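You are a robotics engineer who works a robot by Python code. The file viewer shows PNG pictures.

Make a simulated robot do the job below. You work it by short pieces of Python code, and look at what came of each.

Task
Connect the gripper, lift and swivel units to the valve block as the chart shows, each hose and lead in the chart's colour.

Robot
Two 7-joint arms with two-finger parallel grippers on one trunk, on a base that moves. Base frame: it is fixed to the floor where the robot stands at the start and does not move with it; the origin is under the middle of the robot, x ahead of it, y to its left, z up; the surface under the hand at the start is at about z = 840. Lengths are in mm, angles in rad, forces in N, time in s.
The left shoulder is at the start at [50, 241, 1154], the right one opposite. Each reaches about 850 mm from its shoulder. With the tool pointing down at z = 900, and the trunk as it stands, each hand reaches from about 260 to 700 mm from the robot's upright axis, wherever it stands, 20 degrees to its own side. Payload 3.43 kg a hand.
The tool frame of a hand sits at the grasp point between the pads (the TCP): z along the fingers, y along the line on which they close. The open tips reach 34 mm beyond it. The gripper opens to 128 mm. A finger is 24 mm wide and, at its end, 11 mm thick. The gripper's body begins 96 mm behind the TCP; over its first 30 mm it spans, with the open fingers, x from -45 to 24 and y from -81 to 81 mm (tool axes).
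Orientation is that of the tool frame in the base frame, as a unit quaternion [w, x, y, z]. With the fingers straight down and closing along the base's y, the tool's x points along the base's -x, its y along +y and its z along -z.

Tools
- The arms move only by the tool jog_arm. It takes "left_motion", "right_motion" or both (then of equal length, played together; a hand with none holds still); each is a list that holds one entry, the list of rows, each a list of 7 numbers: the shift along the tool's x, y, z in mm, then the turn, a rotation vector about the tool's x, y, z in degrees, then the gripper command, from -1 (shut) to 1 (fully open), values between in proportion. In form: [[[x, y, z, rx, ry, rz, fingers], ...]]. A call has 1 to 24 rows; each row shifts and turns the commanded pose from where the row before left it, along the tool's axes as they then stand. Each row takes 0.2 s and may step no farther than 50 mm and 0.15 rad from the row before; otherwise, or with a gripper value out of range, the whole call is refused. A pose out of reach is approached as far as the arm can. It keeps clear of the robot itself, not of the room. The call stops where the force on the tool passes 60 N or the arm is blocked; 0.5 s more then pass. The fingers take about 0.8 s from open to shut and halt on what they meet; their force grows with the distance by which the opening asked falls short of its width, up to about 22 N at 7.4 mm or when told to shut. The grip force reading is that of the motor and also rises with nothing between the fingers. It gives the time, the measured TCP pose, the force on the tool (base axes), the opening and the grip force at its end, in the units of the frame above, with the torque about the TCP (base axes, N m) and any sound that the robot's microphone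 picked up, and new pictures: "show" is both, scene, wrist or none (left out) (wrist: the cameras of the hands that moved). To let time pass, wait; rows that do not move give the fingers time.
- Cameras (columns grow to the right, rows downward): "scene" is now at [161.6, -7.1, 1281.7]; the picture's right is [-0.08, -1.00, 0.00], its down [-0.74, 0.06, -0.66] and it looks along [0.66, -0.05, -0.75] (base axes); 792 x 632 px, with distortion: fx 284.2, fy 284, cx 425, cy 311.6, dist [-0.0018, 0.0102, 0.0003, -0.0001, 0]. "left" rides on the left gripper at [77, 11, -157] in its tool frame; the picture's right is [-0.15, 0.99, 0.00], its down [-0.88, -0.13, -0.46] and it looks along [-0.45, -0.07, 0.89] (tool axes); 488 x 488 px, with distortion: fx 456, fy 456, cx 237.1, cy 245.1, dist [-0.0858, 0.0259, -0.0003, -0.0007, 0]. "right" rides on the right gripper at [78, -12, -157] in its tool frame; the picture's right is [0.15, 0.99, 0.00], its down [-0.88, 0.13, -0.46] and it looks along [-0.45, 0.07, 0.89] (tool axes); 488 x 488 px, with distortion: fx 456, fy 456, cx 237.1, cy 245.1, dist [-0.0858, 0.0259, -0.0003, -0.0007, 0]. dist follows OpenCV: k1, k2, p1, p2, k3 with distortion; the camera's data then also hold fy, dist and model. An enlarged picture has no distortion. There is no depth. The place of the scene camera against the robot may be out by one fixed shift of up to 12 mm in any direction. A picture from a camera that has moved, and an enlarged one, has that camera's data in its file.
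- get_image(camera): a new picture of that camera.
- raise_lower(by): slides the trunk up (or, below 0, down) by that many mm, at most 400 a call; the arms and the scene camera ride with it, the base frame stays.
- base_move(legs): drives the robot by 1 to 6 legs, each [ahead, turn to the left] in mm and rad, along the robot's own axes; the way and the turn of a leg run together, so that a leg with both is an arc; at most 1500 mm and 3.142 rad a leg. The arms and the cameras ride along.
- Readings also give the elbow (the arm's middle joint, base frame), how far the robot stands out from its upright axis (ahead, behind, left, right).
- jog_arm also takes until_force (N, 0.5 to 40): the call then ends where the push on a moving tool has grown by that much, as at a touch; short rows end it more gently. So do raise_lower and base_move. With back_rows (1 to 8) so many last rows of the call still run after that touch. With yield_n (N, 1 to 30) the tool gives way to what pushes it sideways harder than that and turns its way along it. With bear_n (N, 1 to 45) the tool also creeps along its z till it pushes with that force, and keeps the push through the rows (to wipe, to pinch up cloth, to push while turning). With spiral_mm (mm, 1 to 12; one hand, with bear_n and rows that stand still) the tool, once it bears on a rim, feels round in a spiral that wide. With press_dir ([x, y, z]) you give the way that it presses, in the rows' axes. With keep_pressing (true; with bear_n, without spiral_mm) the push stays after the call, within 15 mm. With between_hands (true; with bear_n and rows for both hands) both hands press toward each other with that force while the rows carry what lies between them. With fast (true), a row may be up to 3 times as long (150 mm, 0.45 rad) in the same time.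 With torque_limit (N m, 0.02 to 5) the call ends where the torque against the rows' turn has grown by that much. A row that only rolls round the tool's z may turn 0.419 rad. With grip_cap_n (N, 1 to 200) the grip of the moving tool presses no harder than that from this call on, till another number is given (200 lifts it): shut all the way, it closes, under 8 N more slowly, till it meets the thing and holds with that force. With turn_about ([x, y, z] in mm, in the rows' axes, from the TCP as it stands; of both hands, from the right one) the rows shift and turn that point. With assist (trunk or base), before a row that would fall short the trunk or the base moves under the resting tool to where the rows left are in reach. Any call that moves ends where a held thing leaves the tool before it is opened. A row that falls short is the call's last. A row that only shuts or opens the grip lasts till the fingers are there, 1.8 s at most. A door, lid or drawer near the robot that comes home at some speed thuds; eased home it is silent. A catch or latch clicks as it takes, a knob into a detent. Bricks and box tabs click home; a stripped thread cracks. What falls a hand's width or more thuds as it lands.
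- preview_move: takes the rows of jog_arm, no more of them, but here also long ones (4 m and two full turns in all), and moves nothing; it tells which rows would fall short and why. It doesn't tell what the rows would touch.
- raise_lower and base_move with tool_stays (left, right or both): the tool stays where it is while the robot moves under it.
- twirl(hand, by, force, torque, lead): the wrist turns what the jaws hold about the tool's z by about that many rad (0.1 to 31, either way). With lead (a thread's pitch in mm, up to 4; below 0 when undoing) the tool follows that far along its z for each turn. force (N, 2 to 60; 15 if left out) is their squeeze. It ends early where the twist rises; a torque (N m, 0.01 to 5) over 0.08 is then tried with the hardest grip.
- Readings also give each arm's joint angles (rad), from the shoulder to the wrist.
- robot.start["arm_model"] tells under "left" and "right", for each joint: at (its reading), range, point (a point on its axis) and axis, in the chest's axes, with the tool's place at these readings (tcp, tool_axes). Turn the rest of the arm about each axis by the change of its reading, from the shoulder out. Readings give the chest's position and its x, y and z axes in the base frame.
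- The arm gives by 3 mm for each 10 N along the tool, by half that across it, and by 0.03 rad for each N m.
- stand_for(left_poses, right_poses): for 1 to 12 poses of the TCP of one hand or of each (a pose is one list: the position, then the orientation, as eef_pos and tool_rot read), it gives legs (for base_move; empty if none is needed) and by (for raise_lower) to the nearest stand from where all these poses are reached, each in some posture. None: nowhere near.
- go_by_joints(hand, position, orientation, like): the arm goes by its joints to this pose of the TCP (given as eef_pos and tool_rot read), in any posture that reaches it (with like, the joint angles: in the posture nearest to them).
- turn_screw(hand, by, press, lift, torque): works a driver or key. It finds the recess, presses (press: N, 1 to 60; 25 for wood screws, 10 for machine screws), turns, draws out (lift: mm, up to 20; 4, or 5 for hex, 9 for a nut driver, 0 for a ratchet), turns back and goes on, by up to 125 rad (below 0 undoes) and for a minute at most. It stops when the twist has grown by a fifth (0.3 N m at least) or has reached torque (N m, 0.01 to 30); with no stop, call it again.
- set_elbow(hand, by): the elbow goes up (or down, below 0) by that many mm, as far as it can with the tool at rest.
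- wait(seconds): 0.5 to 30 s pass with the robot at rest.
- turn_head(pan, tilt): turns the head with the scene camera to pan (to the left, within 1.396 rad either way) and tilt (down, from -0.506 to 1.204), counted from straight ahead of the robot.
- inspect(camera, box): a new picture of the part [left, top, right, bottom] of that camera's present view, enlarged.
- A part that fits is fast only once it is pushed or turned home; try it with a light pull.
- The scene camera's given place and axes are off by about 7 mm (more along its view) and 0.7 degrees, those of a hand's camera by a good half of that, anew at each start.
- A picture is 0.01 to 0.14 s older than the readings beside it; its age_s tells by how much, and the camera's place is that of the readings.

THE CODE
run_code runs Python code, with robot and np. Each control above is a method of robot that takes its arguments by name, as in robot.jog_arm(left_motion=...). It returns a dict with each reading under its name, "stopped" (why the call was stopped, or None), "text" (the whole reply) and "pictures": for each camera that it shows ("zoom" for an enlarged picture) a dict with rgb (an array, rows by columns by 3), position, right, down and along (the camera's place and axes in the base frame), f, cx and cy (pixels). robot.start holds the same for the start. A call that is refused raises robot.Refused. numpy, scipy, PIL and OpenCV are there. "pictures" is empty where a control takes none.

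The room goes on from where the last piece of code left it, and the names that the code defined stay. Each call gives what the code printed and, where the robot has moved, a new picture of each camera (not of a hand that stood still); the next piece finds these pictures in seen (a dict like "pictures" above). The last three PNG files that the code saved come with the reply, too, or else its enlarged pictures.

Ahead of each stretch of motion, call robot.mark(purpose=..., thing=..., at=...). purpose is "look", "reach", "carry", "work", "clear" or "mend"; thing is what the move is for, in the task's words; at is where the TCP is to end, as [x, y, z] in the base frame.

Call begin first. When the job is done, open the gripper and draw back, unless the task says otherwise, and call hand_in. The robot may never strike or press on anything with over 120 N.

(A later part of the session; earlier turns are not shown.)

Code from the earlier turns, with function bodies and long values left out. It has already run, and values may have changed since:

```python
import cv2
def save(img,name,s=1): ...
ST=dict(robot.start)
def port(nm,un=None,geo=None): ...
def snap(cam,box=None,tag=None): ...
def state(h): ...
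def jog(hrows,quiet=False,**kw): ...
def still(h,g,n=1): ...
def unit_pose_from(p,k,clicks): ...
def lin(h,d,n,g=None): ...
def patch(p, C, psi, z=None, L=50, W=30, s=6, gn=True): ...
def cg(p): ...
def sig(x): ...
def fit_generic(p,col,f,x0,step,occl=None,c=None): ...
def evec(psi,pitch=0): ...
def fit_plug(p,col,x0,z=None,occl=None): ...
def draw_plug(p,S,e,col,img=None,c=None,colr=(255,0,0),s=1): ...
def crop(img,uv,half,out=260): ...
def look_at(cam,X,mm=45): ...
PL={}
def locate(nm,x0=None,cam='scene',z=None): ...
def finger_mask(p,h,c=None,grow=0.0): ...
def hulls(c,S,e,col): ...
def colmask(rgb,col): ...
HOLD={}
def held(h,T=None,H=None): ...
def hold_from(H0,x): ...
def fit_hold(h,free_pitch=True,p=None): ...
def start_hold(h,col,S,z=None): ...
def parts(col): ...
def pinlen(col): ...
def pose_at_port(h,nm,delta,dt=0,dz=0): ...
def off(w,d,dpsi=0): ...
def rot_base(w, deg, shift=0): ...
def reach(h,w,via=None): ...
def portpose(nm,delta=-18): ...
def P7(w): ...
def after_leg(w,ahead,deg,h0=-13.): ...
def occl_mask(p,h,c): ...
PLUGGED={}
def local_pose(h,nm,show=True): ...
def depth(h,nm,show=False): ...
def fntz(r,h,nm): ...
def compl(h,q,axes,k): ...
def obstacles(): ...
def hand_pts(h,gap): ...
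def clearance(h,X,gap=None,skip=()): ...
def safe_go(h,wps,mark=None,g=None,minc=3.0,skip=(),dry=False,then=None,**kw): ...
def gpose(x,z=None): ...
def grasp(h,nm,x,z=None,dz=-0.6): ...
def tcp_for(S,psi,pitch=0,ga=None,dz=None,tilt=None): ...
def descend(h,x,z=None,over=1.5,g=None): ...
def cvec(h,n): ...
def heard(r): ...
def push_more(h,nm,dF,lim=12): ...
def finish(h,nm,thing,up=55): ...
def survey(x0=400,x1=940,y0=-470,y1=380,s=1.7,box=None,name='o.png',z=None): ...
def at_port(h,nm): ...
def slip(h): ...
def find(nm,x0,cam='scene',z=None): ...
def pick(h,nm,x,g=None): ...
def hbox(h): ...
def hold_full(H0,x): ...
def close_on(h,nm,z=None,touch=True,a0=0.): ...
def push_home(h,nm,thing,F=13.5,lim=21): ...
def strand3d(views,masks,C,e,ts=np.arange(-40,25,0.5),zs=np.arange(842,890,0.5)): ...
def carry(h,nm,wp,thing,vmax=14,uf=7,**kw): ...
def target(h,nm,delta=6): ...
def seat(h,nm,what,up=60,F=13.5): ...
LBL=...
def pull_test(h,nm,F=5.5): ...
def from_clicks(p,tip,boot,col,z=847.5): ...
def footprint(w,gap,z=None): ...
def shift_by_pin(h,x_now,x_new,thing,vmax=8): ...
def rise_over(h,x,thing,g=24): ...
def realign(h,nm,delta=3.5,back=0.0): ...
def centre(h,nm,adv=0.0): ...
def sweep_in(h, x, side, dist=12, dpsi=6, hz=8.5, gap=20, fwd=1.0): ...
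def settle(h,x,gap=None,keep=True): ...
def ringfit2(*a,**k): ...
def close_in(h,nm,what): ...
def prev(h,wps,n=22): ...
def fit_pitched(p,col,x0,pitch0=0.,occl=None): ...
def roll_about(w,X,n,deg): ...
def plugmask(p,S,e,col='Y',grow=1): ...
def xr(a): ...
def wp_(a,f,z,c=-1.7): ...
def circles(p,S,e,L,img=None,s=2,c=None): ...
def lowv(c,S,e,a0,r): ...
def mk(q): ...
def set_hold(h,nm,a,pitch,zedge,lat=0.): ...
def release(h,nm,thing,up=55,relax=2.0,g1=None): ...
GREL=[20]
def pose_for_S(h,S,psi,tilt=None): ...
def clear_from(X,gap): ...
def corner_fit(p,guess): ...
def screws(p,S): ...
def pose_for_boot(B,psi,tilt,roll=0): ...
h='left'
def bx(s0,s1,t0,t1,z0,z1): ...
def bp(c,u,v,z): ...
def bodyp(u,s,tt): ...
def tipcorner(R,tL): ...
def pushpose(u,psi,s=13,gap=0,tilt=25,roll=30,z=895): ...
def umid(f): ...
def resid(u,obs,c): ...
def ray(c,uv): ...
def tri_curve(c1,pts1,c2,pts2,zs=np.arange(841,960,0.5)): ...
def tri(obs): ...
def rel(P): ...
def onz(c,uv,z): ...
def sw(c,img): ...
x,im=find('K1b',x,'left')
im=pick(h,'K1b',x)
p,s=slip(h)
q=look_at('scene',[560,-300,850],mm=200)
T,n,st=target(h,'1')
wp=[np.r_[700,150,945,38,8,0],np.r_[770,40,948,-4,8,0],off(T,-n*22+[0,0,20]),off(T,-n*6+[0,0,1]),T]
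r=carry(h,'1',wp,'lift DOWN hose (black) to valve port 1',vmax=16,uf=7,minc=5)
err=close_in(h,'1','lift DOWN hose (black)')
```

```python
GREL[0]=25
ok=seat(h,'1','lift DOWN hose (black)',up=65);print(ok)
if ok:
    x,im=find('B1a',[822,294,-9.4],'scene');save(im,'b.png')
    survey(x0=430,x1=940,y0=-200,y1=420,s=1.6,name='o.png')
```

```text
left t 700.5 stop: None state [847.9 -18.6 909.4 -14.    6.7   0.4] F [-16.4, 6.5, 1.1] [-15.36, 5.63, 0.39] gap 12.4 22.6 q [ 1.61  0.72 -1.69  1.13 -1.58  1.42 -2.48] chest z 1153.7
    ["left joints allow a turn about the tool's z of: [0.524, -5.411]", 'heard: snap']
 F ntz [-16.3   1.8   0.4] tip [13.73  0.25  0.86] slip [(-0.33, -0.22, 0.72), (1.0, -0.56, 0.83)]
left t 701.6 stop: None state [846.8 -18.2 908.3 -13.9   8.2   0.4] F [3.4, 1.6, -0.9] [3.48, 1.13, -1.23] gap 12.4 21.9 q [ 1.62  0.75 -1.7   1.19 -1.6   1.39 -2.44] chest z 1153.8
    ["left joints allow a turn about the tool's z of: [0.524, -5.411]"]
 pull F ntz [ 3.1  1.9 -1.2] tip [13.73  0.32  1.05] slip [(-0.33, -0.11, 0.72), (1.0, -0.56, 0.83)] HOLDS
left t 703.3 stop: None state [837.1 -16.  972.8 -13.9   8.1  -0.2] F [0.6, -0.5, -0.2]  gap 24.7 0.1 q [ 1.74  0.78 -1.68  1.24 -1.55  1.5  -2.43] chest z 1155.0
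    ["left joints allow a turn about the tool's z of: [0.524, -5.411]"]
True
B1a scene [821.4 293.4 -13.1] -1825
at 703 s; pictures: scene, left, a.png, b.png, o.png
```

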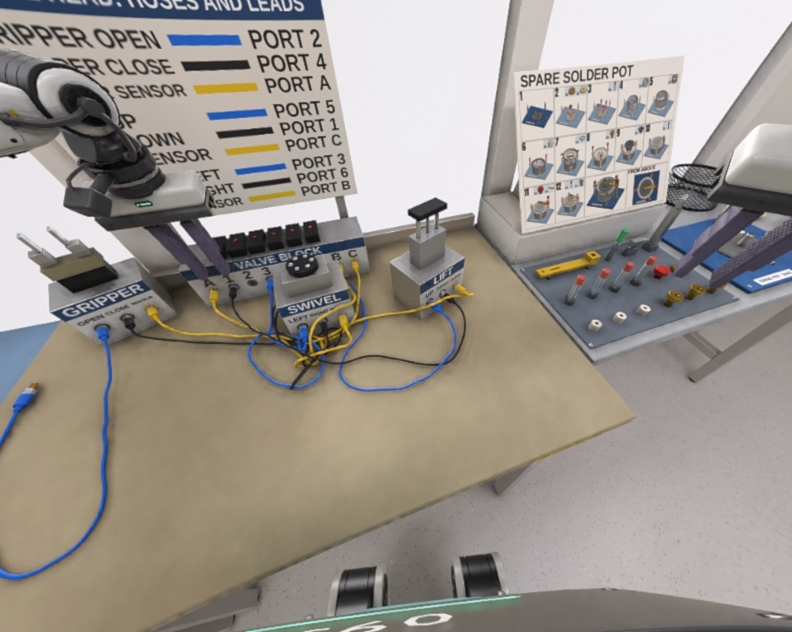

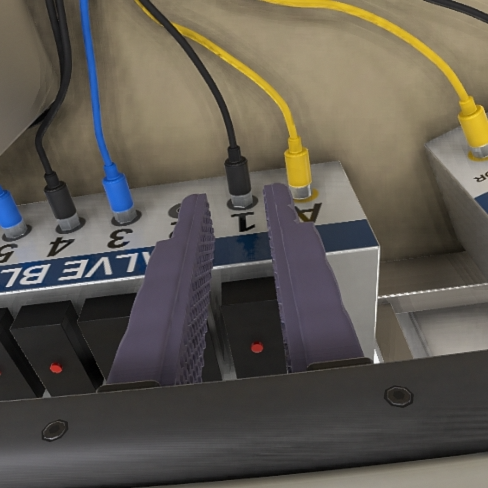

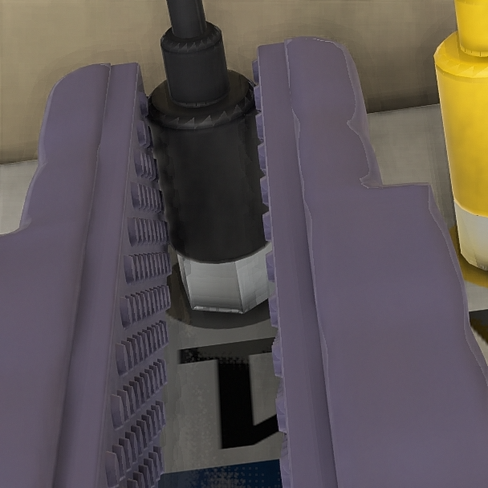

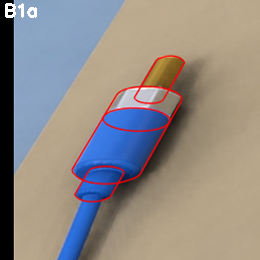

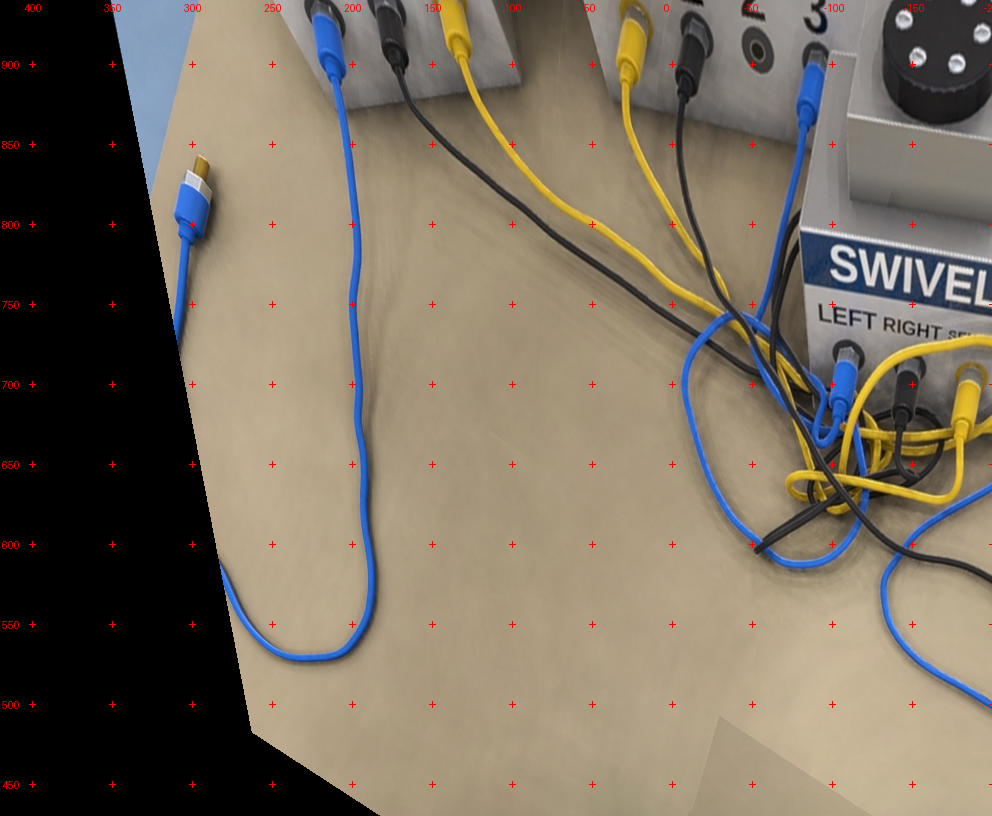

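```python
G=gpose(x);st=state(h);print(G)
wp=[np.r_[780,40,985,-13,8,0],np.r_[765,250,975,-13,8,0],off(G,[0,0,70]),off(G,[0,0,28])]
try:
    X=safe_go(h,wp,g=25,minc=12,dry=True,then=G)
except Exception as e: print(e)
print(ST['left_joint angles'],robot.start['arm_model']['left'][6] if isinstance(robot.start['arm_model']['left'],list) else robot.start['arm_model']['left'])
```

```text
[800.505 298.293 875.909 -13.149   8.      0.   ]
10 rows; every row is in reach ; clearance {'V': (22.9, 1)}
[1.737, 0.777, -1.684, 1.239, -1.55, 1.503, -2.431] {'at': [2.05722, 0.66689, -1.47027, 1.42558, -1.22138, 2.00992, -2.28289], 'range': [[-1.15192, 2.96706], [-0.40143, 2.56563], [-2.56563, 2.56563], [0.03491, 2.51327], [-2.86234, 2.86234], [-2.00713, 2.00713], [-3.00197, 3.00197]], 'point': [[50.0, 176.7, 0.0], [50.0, 241.1, 0.0], [114.6, 298.7, 34.2], [275.3, 417.2, 121.4], [344.4, 366.1, 168.5], [465.3, 226.5, 255.3], [465.2, 226.5, 200.3]], 'axis': [[0.0, -1.0, 0.0], [-0.4675, 0.0, 0.884], [-0.6946, -0.6185, -0.3674], [0.5201, -0.0789, -0.8505], [-0.5923, 0.6841, -0.4257], [0.7563, 0.6543, -0.0007], [0.0002, 0.0009, 1.0]], 'slides': [False, False, False, False, False, False, False], 'tcp': [465.2, 226.3, 19.3], 'tool_axes': [[-1.0, -0.0011, 0.0002], [-0.0011, 1.0, -0.0009], [-0.0002, -0.0009, -1.0]]}
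at 703 s; pictures: scene
```

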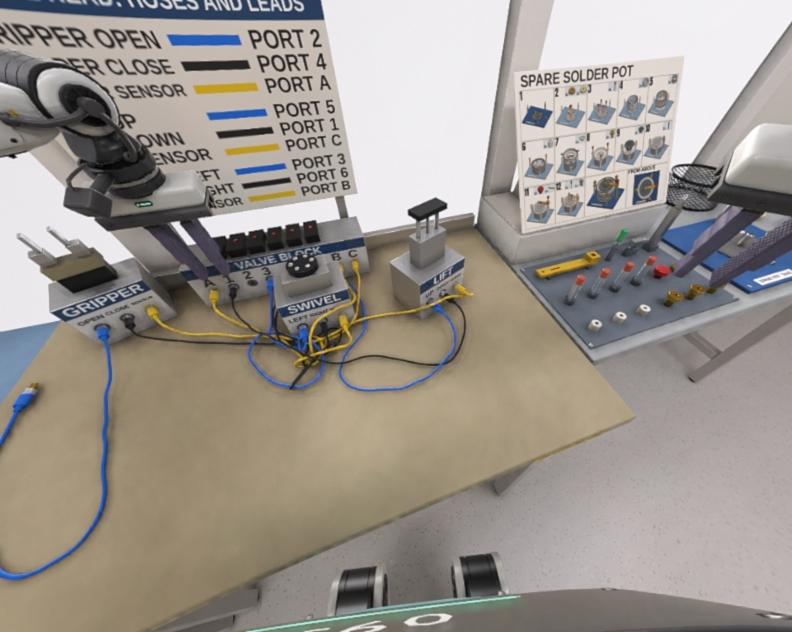

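```python
p0=robot.start['pictures']['scene'];save(cv2.resize(p0['rgb'],None,fx=1.5,fy=1.5,interpolation=cv2.INTER_CUBIC),'a.png');print(p0['position'],ST['left_elbow'])
```

```text
[ 161.6   -7.1 1281.7] [613.9, 224.4, 1190.2]
at 703 s; pictures: a.png
```

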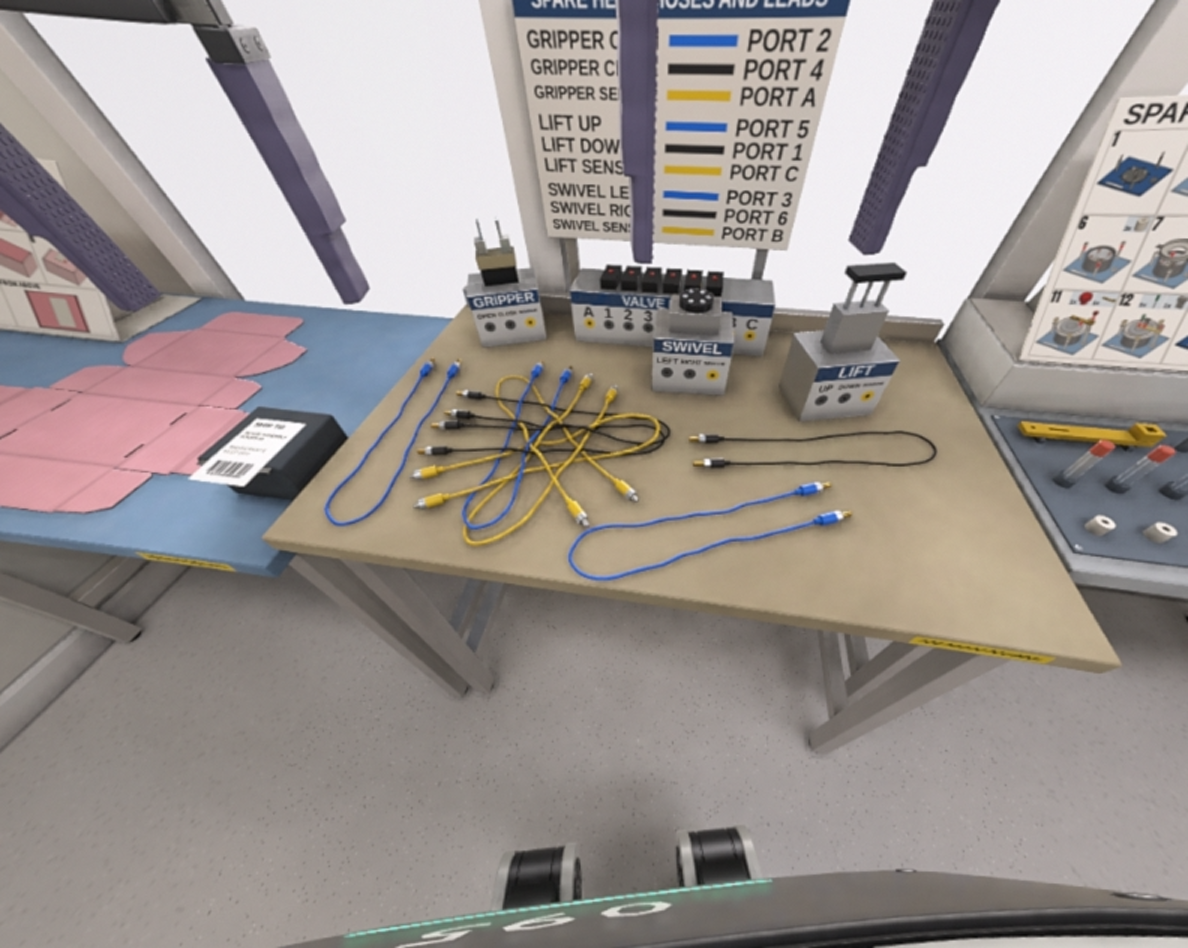

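```python
safe_go(h,wp,('reach','gripper OPEN hose (blue), free plug',G),g=25,minc=12)
x,im=find('B1a',x,'left');save(im,'a.png')
```

```text
10 rows; every row is in reach ; clearance {'V': (22.9, 1)}
left t 705.7 stop: None state [799.5 298.2 905.9 -12.8   7.8   0.2] F [-0.1, -0.1, -0.4]  gap 24.7 0.1 q [ 1.63  1.53 -1.68  1.48 -1.6   1.39 -2.92] chest z 1155.0
    ["left joints allow a turn about the tool's z of: [0.0, -5.934]"]
B1a left [823.4 296.1 -12.9] -388
at 706 s; pictures: scene, left, a.png
```

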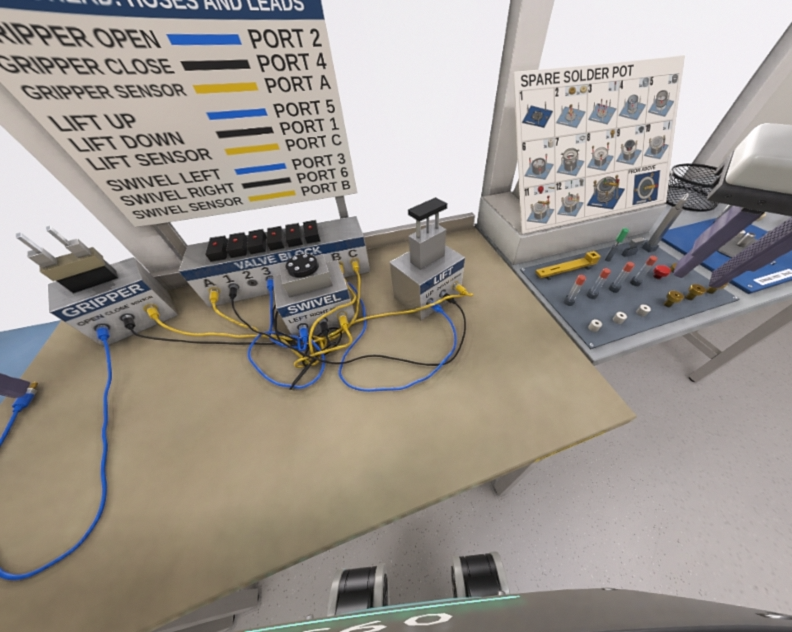

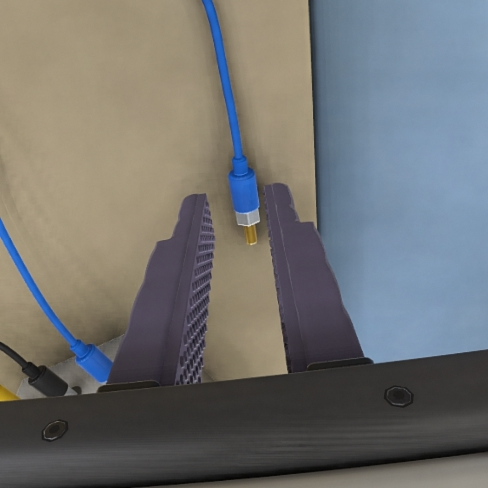

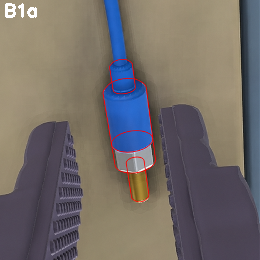

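```python
im=pick(h,'B1a',x);save(im,'b.png')
T,n,st=target(h,'2');t=np.array([-n[1],n[0],0]);print(T,st)
wp=[off(st,[-6,-4,45]),np.r_[755,230,950,-13,8,0],np.r_[760,30,955,-14,8,0],off(T,-n*22+[0,0,38]),off(T,-n*6+[0,0,4]),T]
X=safe_go(h,wp,dry=True,vmax=18,minc=5,then=off(T,n*24));print(X.round(0))
```

```text
left t 707.5 stop: None state [802.3 301.1 874.9 -13.3   8.    0. ] F [-0.8, 1.0, 5.0] [-0.81, 1.3, 4.73] gap 24.5 0.2 q [ 1.57  1.52 -1.71  1.44 -1.58  1.29 -2.95] chest z 1155.1
    ["left joints allow a turn about the tool's z of: [0.0, -5.934]"]
 off [-0.1  0.2  0.5 -0.4 -0.   0. ]
left t 708.3 stop: None state [802.5 300.  875.5 -13.4   8.    0.1] F [-0.4, -0.2, 4.3] [-0.63, 0.55, 4.64] gap 12.6 22.5 q [ 1.57  1.52 -1.71  1.45 -1.58  1.29 -2.95] chest z 1155.0
    ["left joints allow a turn about the tool's z of: [0.0, -5.934]"]
hold S [-17.4   0.   31.2] x [0.05 0.05 0.  ]
[820.316 -48.641 910.05  -13.824   7.979   0.   ] [802.453 299.955 875.466 -13.362   7.979   0.064]
26 rows; every row is in reach ; clearance {'V': (6.0, 26), 'plug3': (10.9, 25), 'plug1': (11.1, 26)}
[[801. 299. 884. -13.   8.   0.]
 [797. 295. 900. -13.   8.   0.]
 [792. 287. 915. -13.   8.   0.]
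 [784. 277. 927. -13.   8.   0.]
 [776. 264. 935. -13.   8.   0.]
 [769. 249. 940. -13.   8.   0.]
 [764. 232. 944. -13.   8.   0.]
 [761. 215. 947. -13.   8.   0.]
 [759. 198. 949. -13.   8.   0.]
 [758. 181. 950. -13.   8.   0.]
 [757. 164. 951. -13.   8.   0.]
 [757. 146. 952. -13.   8.   0.]
 [758. 129. 953. -14.   8.   0.]
 [758. 111. 953. -14.   8.   0.]
 [759.  94. 953. -14.   8.   0.]
 [760.  76. 953. -14.   8.   0.]
 [762.  59. 954. -14.   8.   0.]
 [765.  42. 953. -14.   8.   0.]
 [768.  25. 953. -14.   8.   0.]
 [773.   8. 953. -14.   8.   0.]
 [780.  -8. 951. -14.   8.   0.]
 [789. -23. 949. -14.   8.   0.]
 [798. -37. 943. -14.   8.   0.]
 [806. -45. 932. -14.   8.   0.]
 [815. -47. 916. -14.   8.   0.]
 [820. -49. 910. -14.   8.   0.]]
at 708 s; pictures: scene, left, b.png
```

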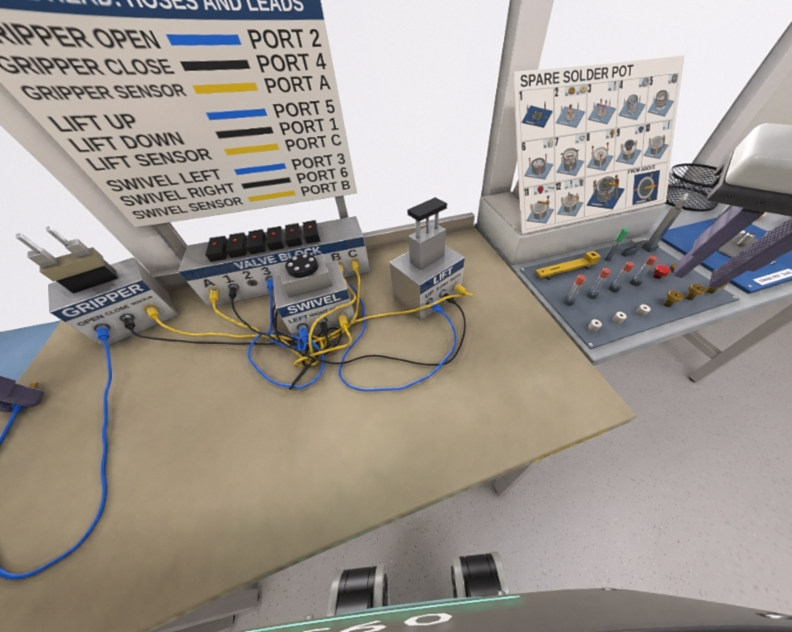

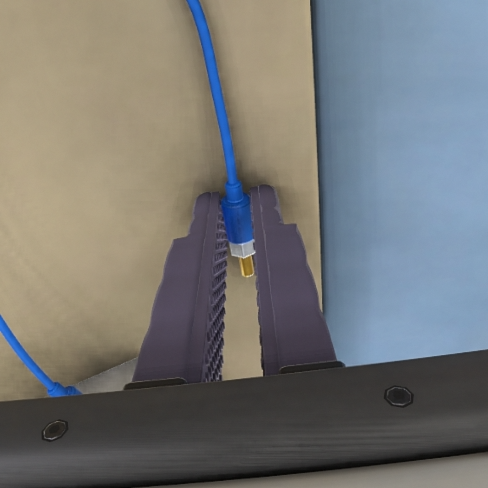

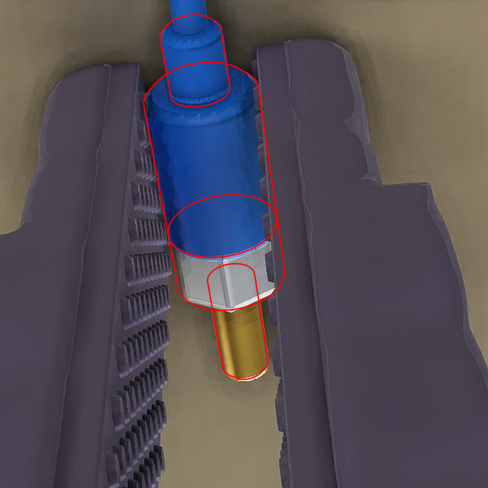

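```python
wp1=[off(st,[-6,-4,45]),np.r_[755,230,950,-13,8,0],np.r_[758,60,955,-14,8,0],np.r_[782,-12,951,-13.8,8,0]]
r=safe_go(h,wp1,('carry','gripper OPEN hose (blue) to valve port 2',T),vmax=26,minc=15)
p,s=slip(h);print(s)
if abs(s[1][0])<1.5 and abs(s[1][1])<1.5 and np.linalg.norm(ST['left_force'])<3:
    T,n,st=target(h,'2')
    r=carry(h,'2',[off(T,-n*20+[0,0,36]),off(T,-n*6+[0,0,4]),T],'gripper OPEN hose (blue) to valve port 2',vmax=9,uf=7,minc=5)
    print(r['stopped'],ST['left_force'])
```

```text
15 rows; every row is in reach ; clearance {}
left t 711.7 stop: None state [783.  -10.  949.  -13.8   8.2   0. ] F [-0.5, -0.2, -0.2]  gap 12.7 22.3 q [ 1.72  0.9  -1.71  1.54 -1.58  1.47 -2.24] chest z 1155.2
    ["left joints allow a turn about the tool's z of: [0.698, -5.236]"]
[(-0.22, -0.11, 0.94), (1.11, -0.22, 0.88)]
10 rows; every row is in reach ; clearance {'V': (6.0, 10), 'plug3': (10.9, 8), 'plug1': (11.1, 10)}
left t 715.3 stop: None state [819.4 -49.6 908.6 -13.8   8.2  -0.1] F [-0.5, 0.3, 0.0]  gap 12.9 22.3 q [ 1.63  0.72 -1.71  1.28 -1.6   1.38 -2.32] chest z 1155.2
    ["left joints allow a turn about the tool's z of: [0.524, -5.236]"]
rings [('2', [0.85, 0.06], 46)] corr ntz [-0.04 -0.65 -0.  ] cost 0.2 
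 tip-port (n,t,z) [-6.65 -2.05  1.16] axis t,z deg [-0.02  0.21]
 slip [(-0.11, -0.11, 0.93), (-0.44, 0.11, 0.95)] err [-5.65 -2.05  0.36]
None [-0.5, 0.3, 0.0]
at 715 s; pictures: scene, left, a.png
```

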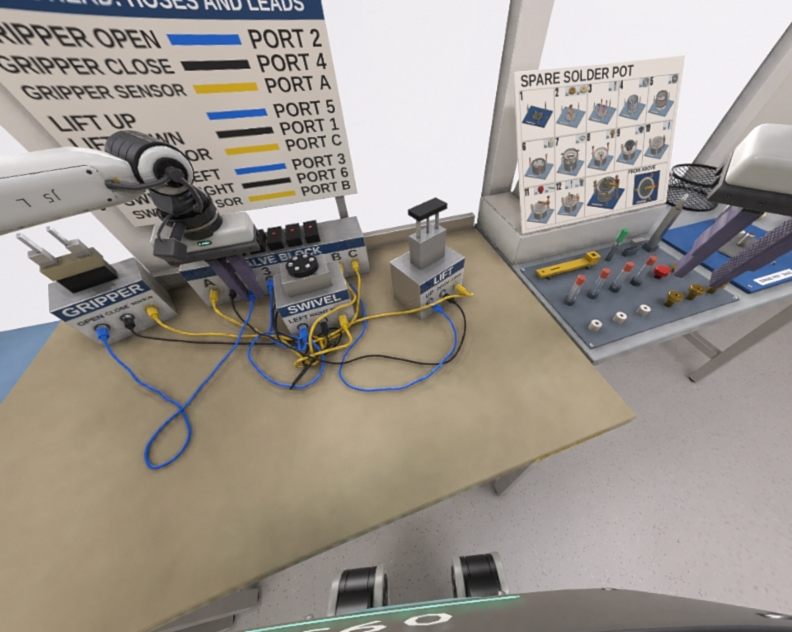

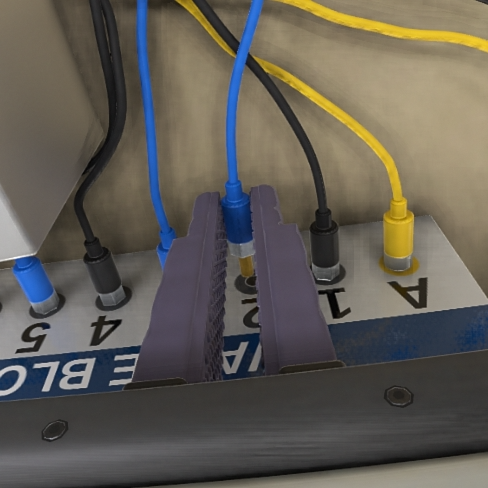

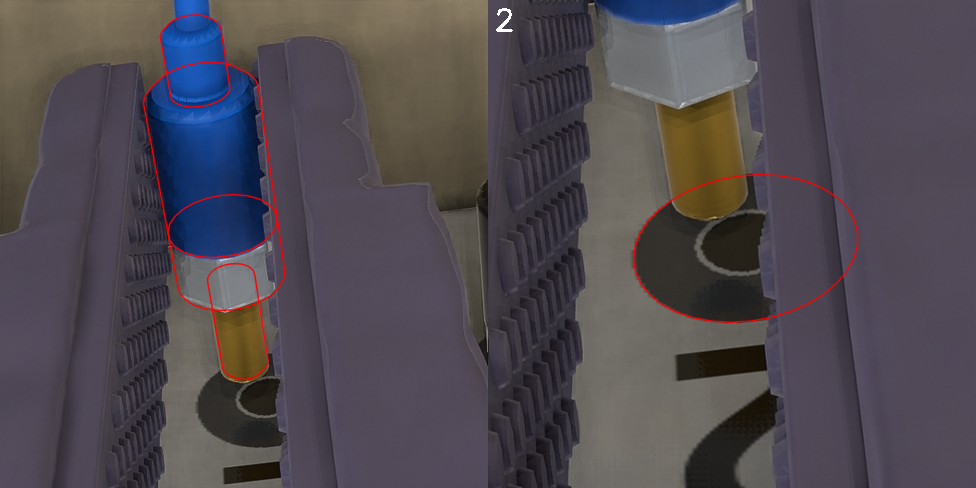

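```python
err=close_in(h,'2','gripper OPEN hose (blue)');print(err)
```

```text
left t 715.9 stop: None state [823.4 -49.5 909.1 -13.8   8.2  -0.1] F [0.5, 0.6, -0.1]  gap 12.9 21.2 q [ 1.63  0.71 -1.71  1.26 -1.6   1.38 -2.34] chest z 1155.2
    ["left joints allow a turn about the tool's z of: [0.524, -5.236]"]
rings [('2', [-0.47, 1.41], 57)] corr ntz [-0.52  0.4  -0.45] cost 0.3 
 tip-port (n,t,z) [-3.36  0.39  1.08] axis t,z deg [0.03 0.16]
 slip [(-0.22, -0.11, 0.93), (-0.33, 0.11, 0.95)] err [-2.36  0.39  0.28]
[-2.365  0.387  0.279]
at 716 s; pictures: scene, left, a.png
```

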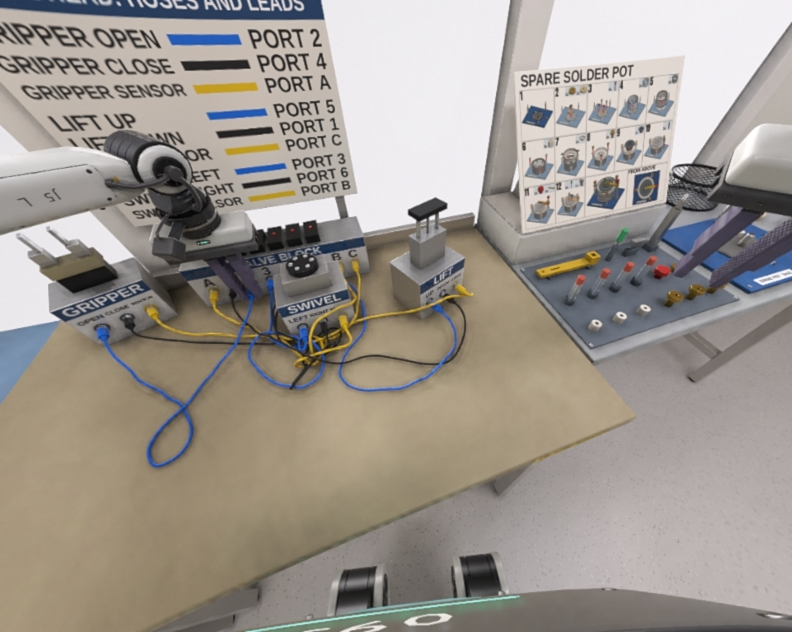

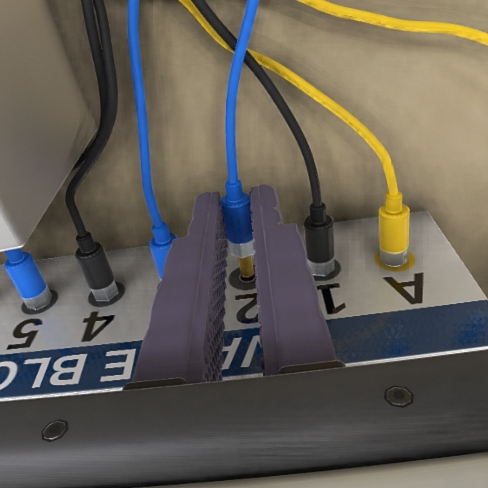

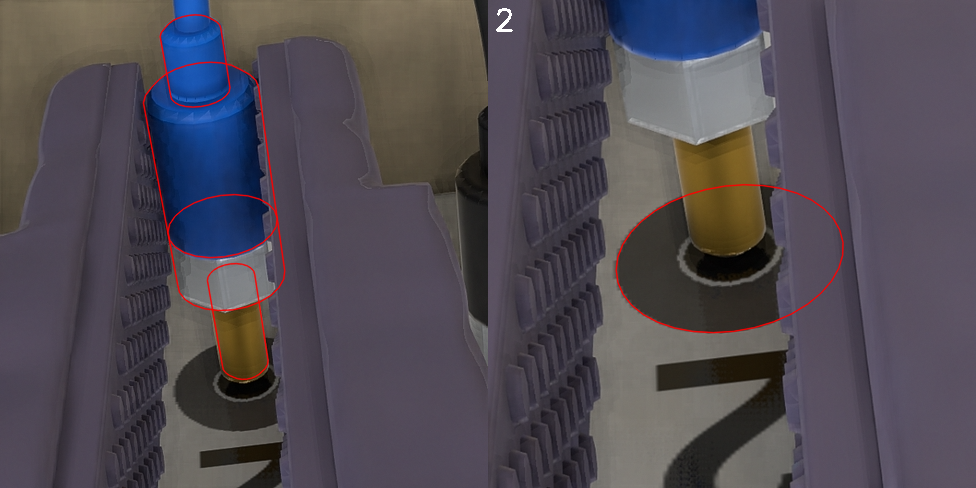

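```python
GREL[0]=24
ok=seat(h,'2','gripper OPEN hose (blue)',up=110);print(ok)
if ok:
    p=snap('left');save(cv2.resize(p['rgb'],None,fx=2,fy=2,interpolation=cv2.INTER_CUBIC),'b.png')
```

```text
left t 718.2 stop: None state [840.5 -53.3 909.2 -14.    6.8  -0. ] F [-15.9, 3.4, 1.7] [-16.42, 3.48, 1.27] gap 12.9 22.6 q [ 1.61  0.64 -1.7   1.1  -1.57  1.4  -2.43] chest z 1155.6
    ["left joints allow a turn about the tool's z of: [0.524, -5.411]", 'heard: snap']
 F ntz [-16.8  -0.5   1.3] tip [14.1   0.22  0.96] slip [(-0.22, -0.22, 0.93), (1.33, -0.44, 0.82)]
left t 719.3 stop: None state [839.4 -53.1 908.6 -13.8   8.1  -0.1] F [1.9, -0.7, 1.3] [1.37, -0.36, 1.16] gap 12.9 22.0 q [ 1.62  0.67 -1.7   1.16 -1.59  1.38 -2.4 ] chest z 1154.6
    ["left joints allow a turn about the tool's z of: [0.524, -5.411]"]
 pull F ntz [ 1.4 -0.   1.2] tip [13.64  0.22  1.13] slip [(-0.22, -0.22, 0.93), (1.33, -0.44, 0.81)] CHECK
Traceback (most recent call last):
  File "code231", line 2, in <module>
    ok=seat(h,'2','gripper OPEN hose (blue)',up=110);print(ok)
  File "code77", line 5, in seat
    finish(h,nm,what+' in '+LBL[nm],up=up);return True
    ~~~~~~^^^^^^^^^^^^^^^^^^^^^^^^^^^^^^^^
  File "code59", line 4, in finish
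    if not pull_test(h,nm): raise RuntimeError('pull test')
                            ^^^^^^^^^^^^^^^^^^^^^^^^^^^^^^^
RuntimeError: pull test
at 719 s; pictures: scene, left, a.png
```

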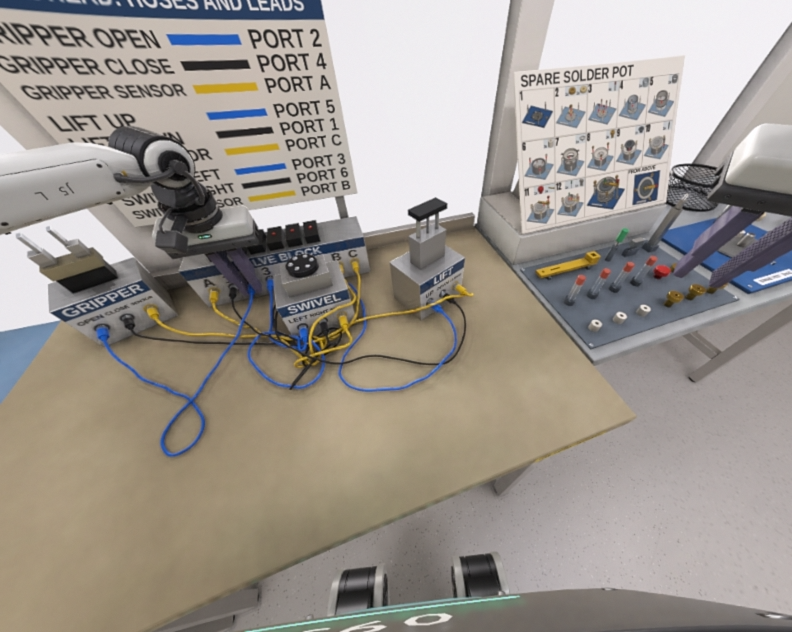

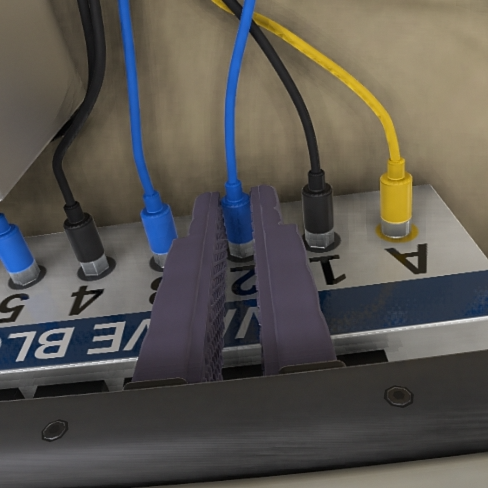

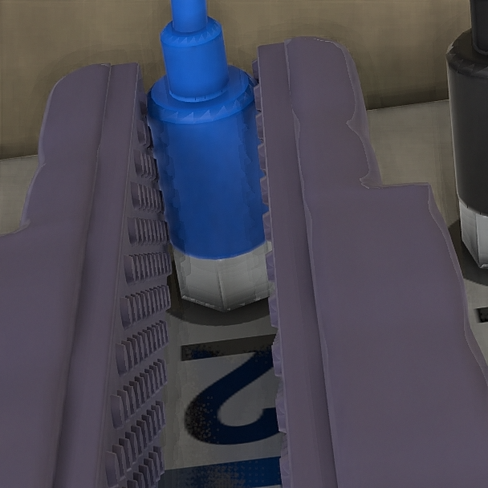

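```python
H=HOLD[h];c=cvec(h,n)*0.9
r=jog({h:lin(h,-c*3.0,1)+still(h,0,2)},show='none');Fp=fntz(r,h,'2');d=depth(h,'2');print(Fp,d)
if Fp[0]>2.5 and d[0]>13.0:
    release(h,'2','gripper OPEN hose (blue) in '+LBL['2'],up=120,relax=float(Fp[0]*(c@n)),g1=24)
    p=snap('left');save(cv2.resize(p['rgb'],None,fx=2,fy=2,interpolation=cv2.INTER_CUBIC),'b.png')
```

```text
left t 720.0 stop: None state [839.  -52.7 908.6 -13.7   8.5  -0.1] F [6.1, -2.3, 0.7] [5.93, -1.54, 0.41] gap 12.9 21.6 q [ 1.62  0.68 -1.7   1.17 -1.6   1.38 -2.38] chest z 1154.6
    ["left joints allow a turn about the tool's z of: [0.524, -5.411]"]
[ 6.1 -0.1  0.4] [13.413  0.556  1.416]
left t 721.9 stop: None state [ 821.4  -50.6 1026.3  -13.6    8.     0.1] F [-0.1, 0.4, 0.1]  gap 24.0 0.1 q [ 1.83  0.68 -1.67  1.2  -1.5   1.6  -2.38] chest z 1152.7
    ["left joints allow a turn about the tool's z of: [0.524, -5.411]"]
at 722 s; pictures: scene, left, b.png
```

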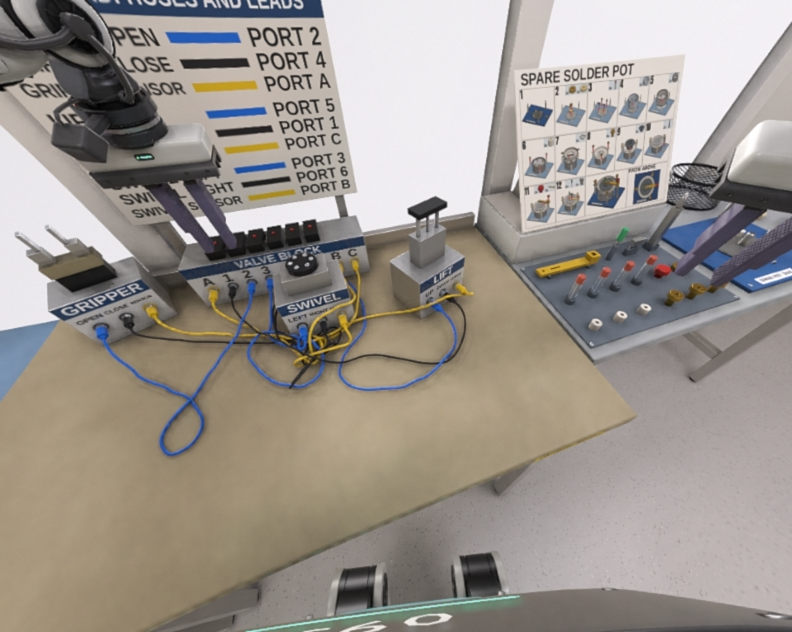

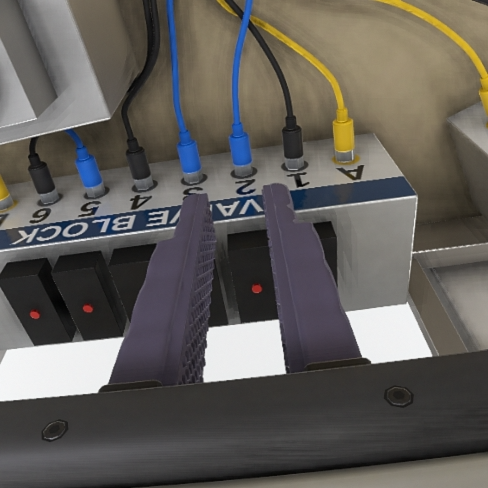

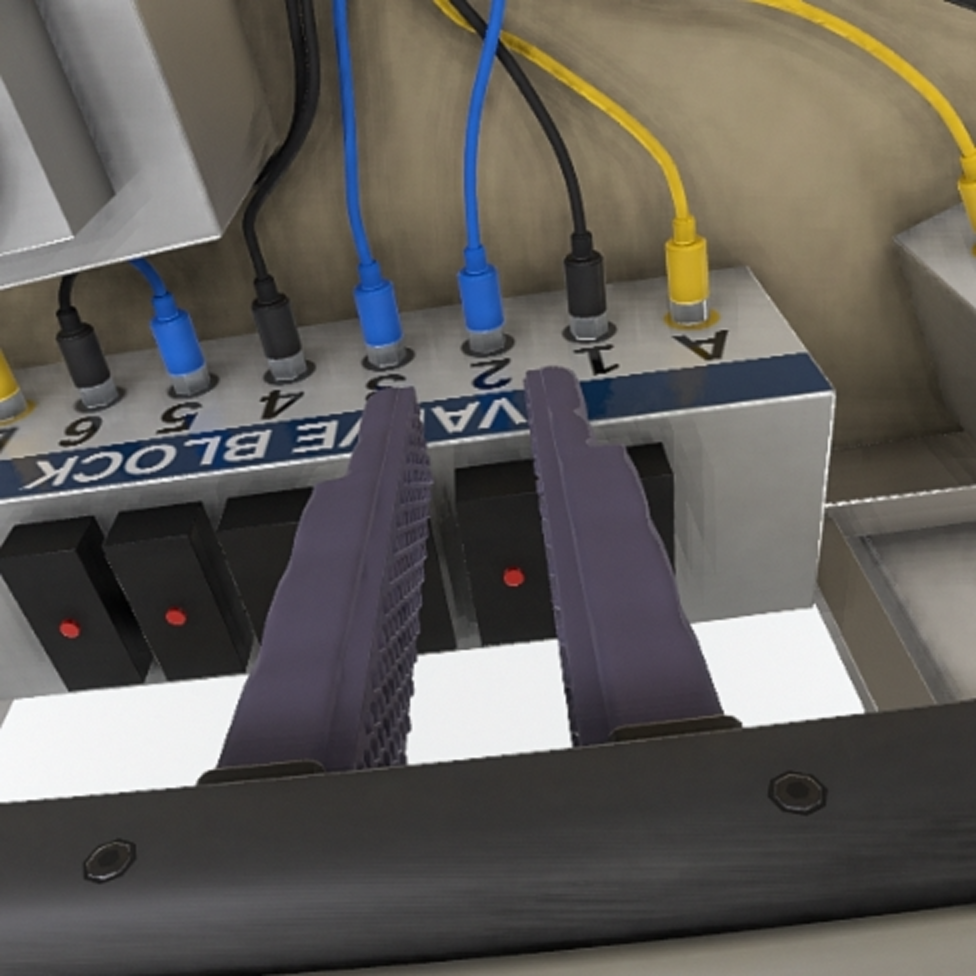

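```python
ims=[]
for X_,mm in [(port('GC')[0],70),(port('1')[0],75),(port('C')[0],55),(port('SR')[0],65),(port('LD')[0],65)]:
    ims.append(cv2.resize(look_at('scene',X_,mm=mm)['rgb'],(594,474),interpolation=cv2.INTER_AREA))
ims.append(cv2.resize(snap('scene',[100,0,380,224])['rgb'],(594,474)))
save(np.concatenate([np.concatenate(ims[:3],1),np.concatenate(ims[3:],1)],0),'a.png')
qP=snap('scene',[228,288,360,393]);save(cv2.resize(qP['rgb'],None,fx=1.7,fy=1.7,interpolation=cv2.INTER_CUBIC),'b.png')
z1=snap('left',[0,100,200,300]);z2=snap('left',[170,40,400,270]);save(np.concatenate([z1['rgb'],z2['rgb']],1),'c.png')
print(PLUGGED);print({k:np.round(v,0).tolist() for k,v in PL.items()})
```

```text
{'LD': 'K', 'A': 'Y', 'SL': 'B', 'GS': 'Y', '3': 'B', 'GC': 'K', 'GO': 'B', '4': 'K', '6': 'K', 'SR': 'K', '5': 'B', 'LU': 'B', 'LS': 'Y', 'C': 'Y', 'B': 'Y', 'SS': 'Y', '1': 'K', '2': 'B'}
{'B1a': [823.0, 296.0, -13.0], 'B1b': [814.0, 248.0, -10.0], 'B2a': [585.0, -99.0, -50.0], 'B2b': [822.0, 40.0, -5.0], 'Y1a': [760.0, 20.0, -22.0], 'Y1b': [775.0, -31.0, -2.0], 'K2a': [807.0, 162.0, 91.0], 'K2b': [674.0, 160.0, 81.0], 'K3a': [654.0, 183.0, 115.0], 'K3b': [607.0, 188.0, 132.0], 'Y2a': [600.0, 106.0, 89.0], 'Y2b': [588.0, -317.0, -73.0], 'Y3a': [464.0, 25.0, -146.0], 'Y3b': [572.0, -326.0, -101.0], 'K1a': [594.0, -143.0, 88.0], 'K1b': [544.0, -202.0, 87.0], 'B3a': [491.0, -285.0, -81.0], 'B3b': [435.0, -330.0, -85.0]}
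at 722 s; pictures: a.png, b.png, c.png
```

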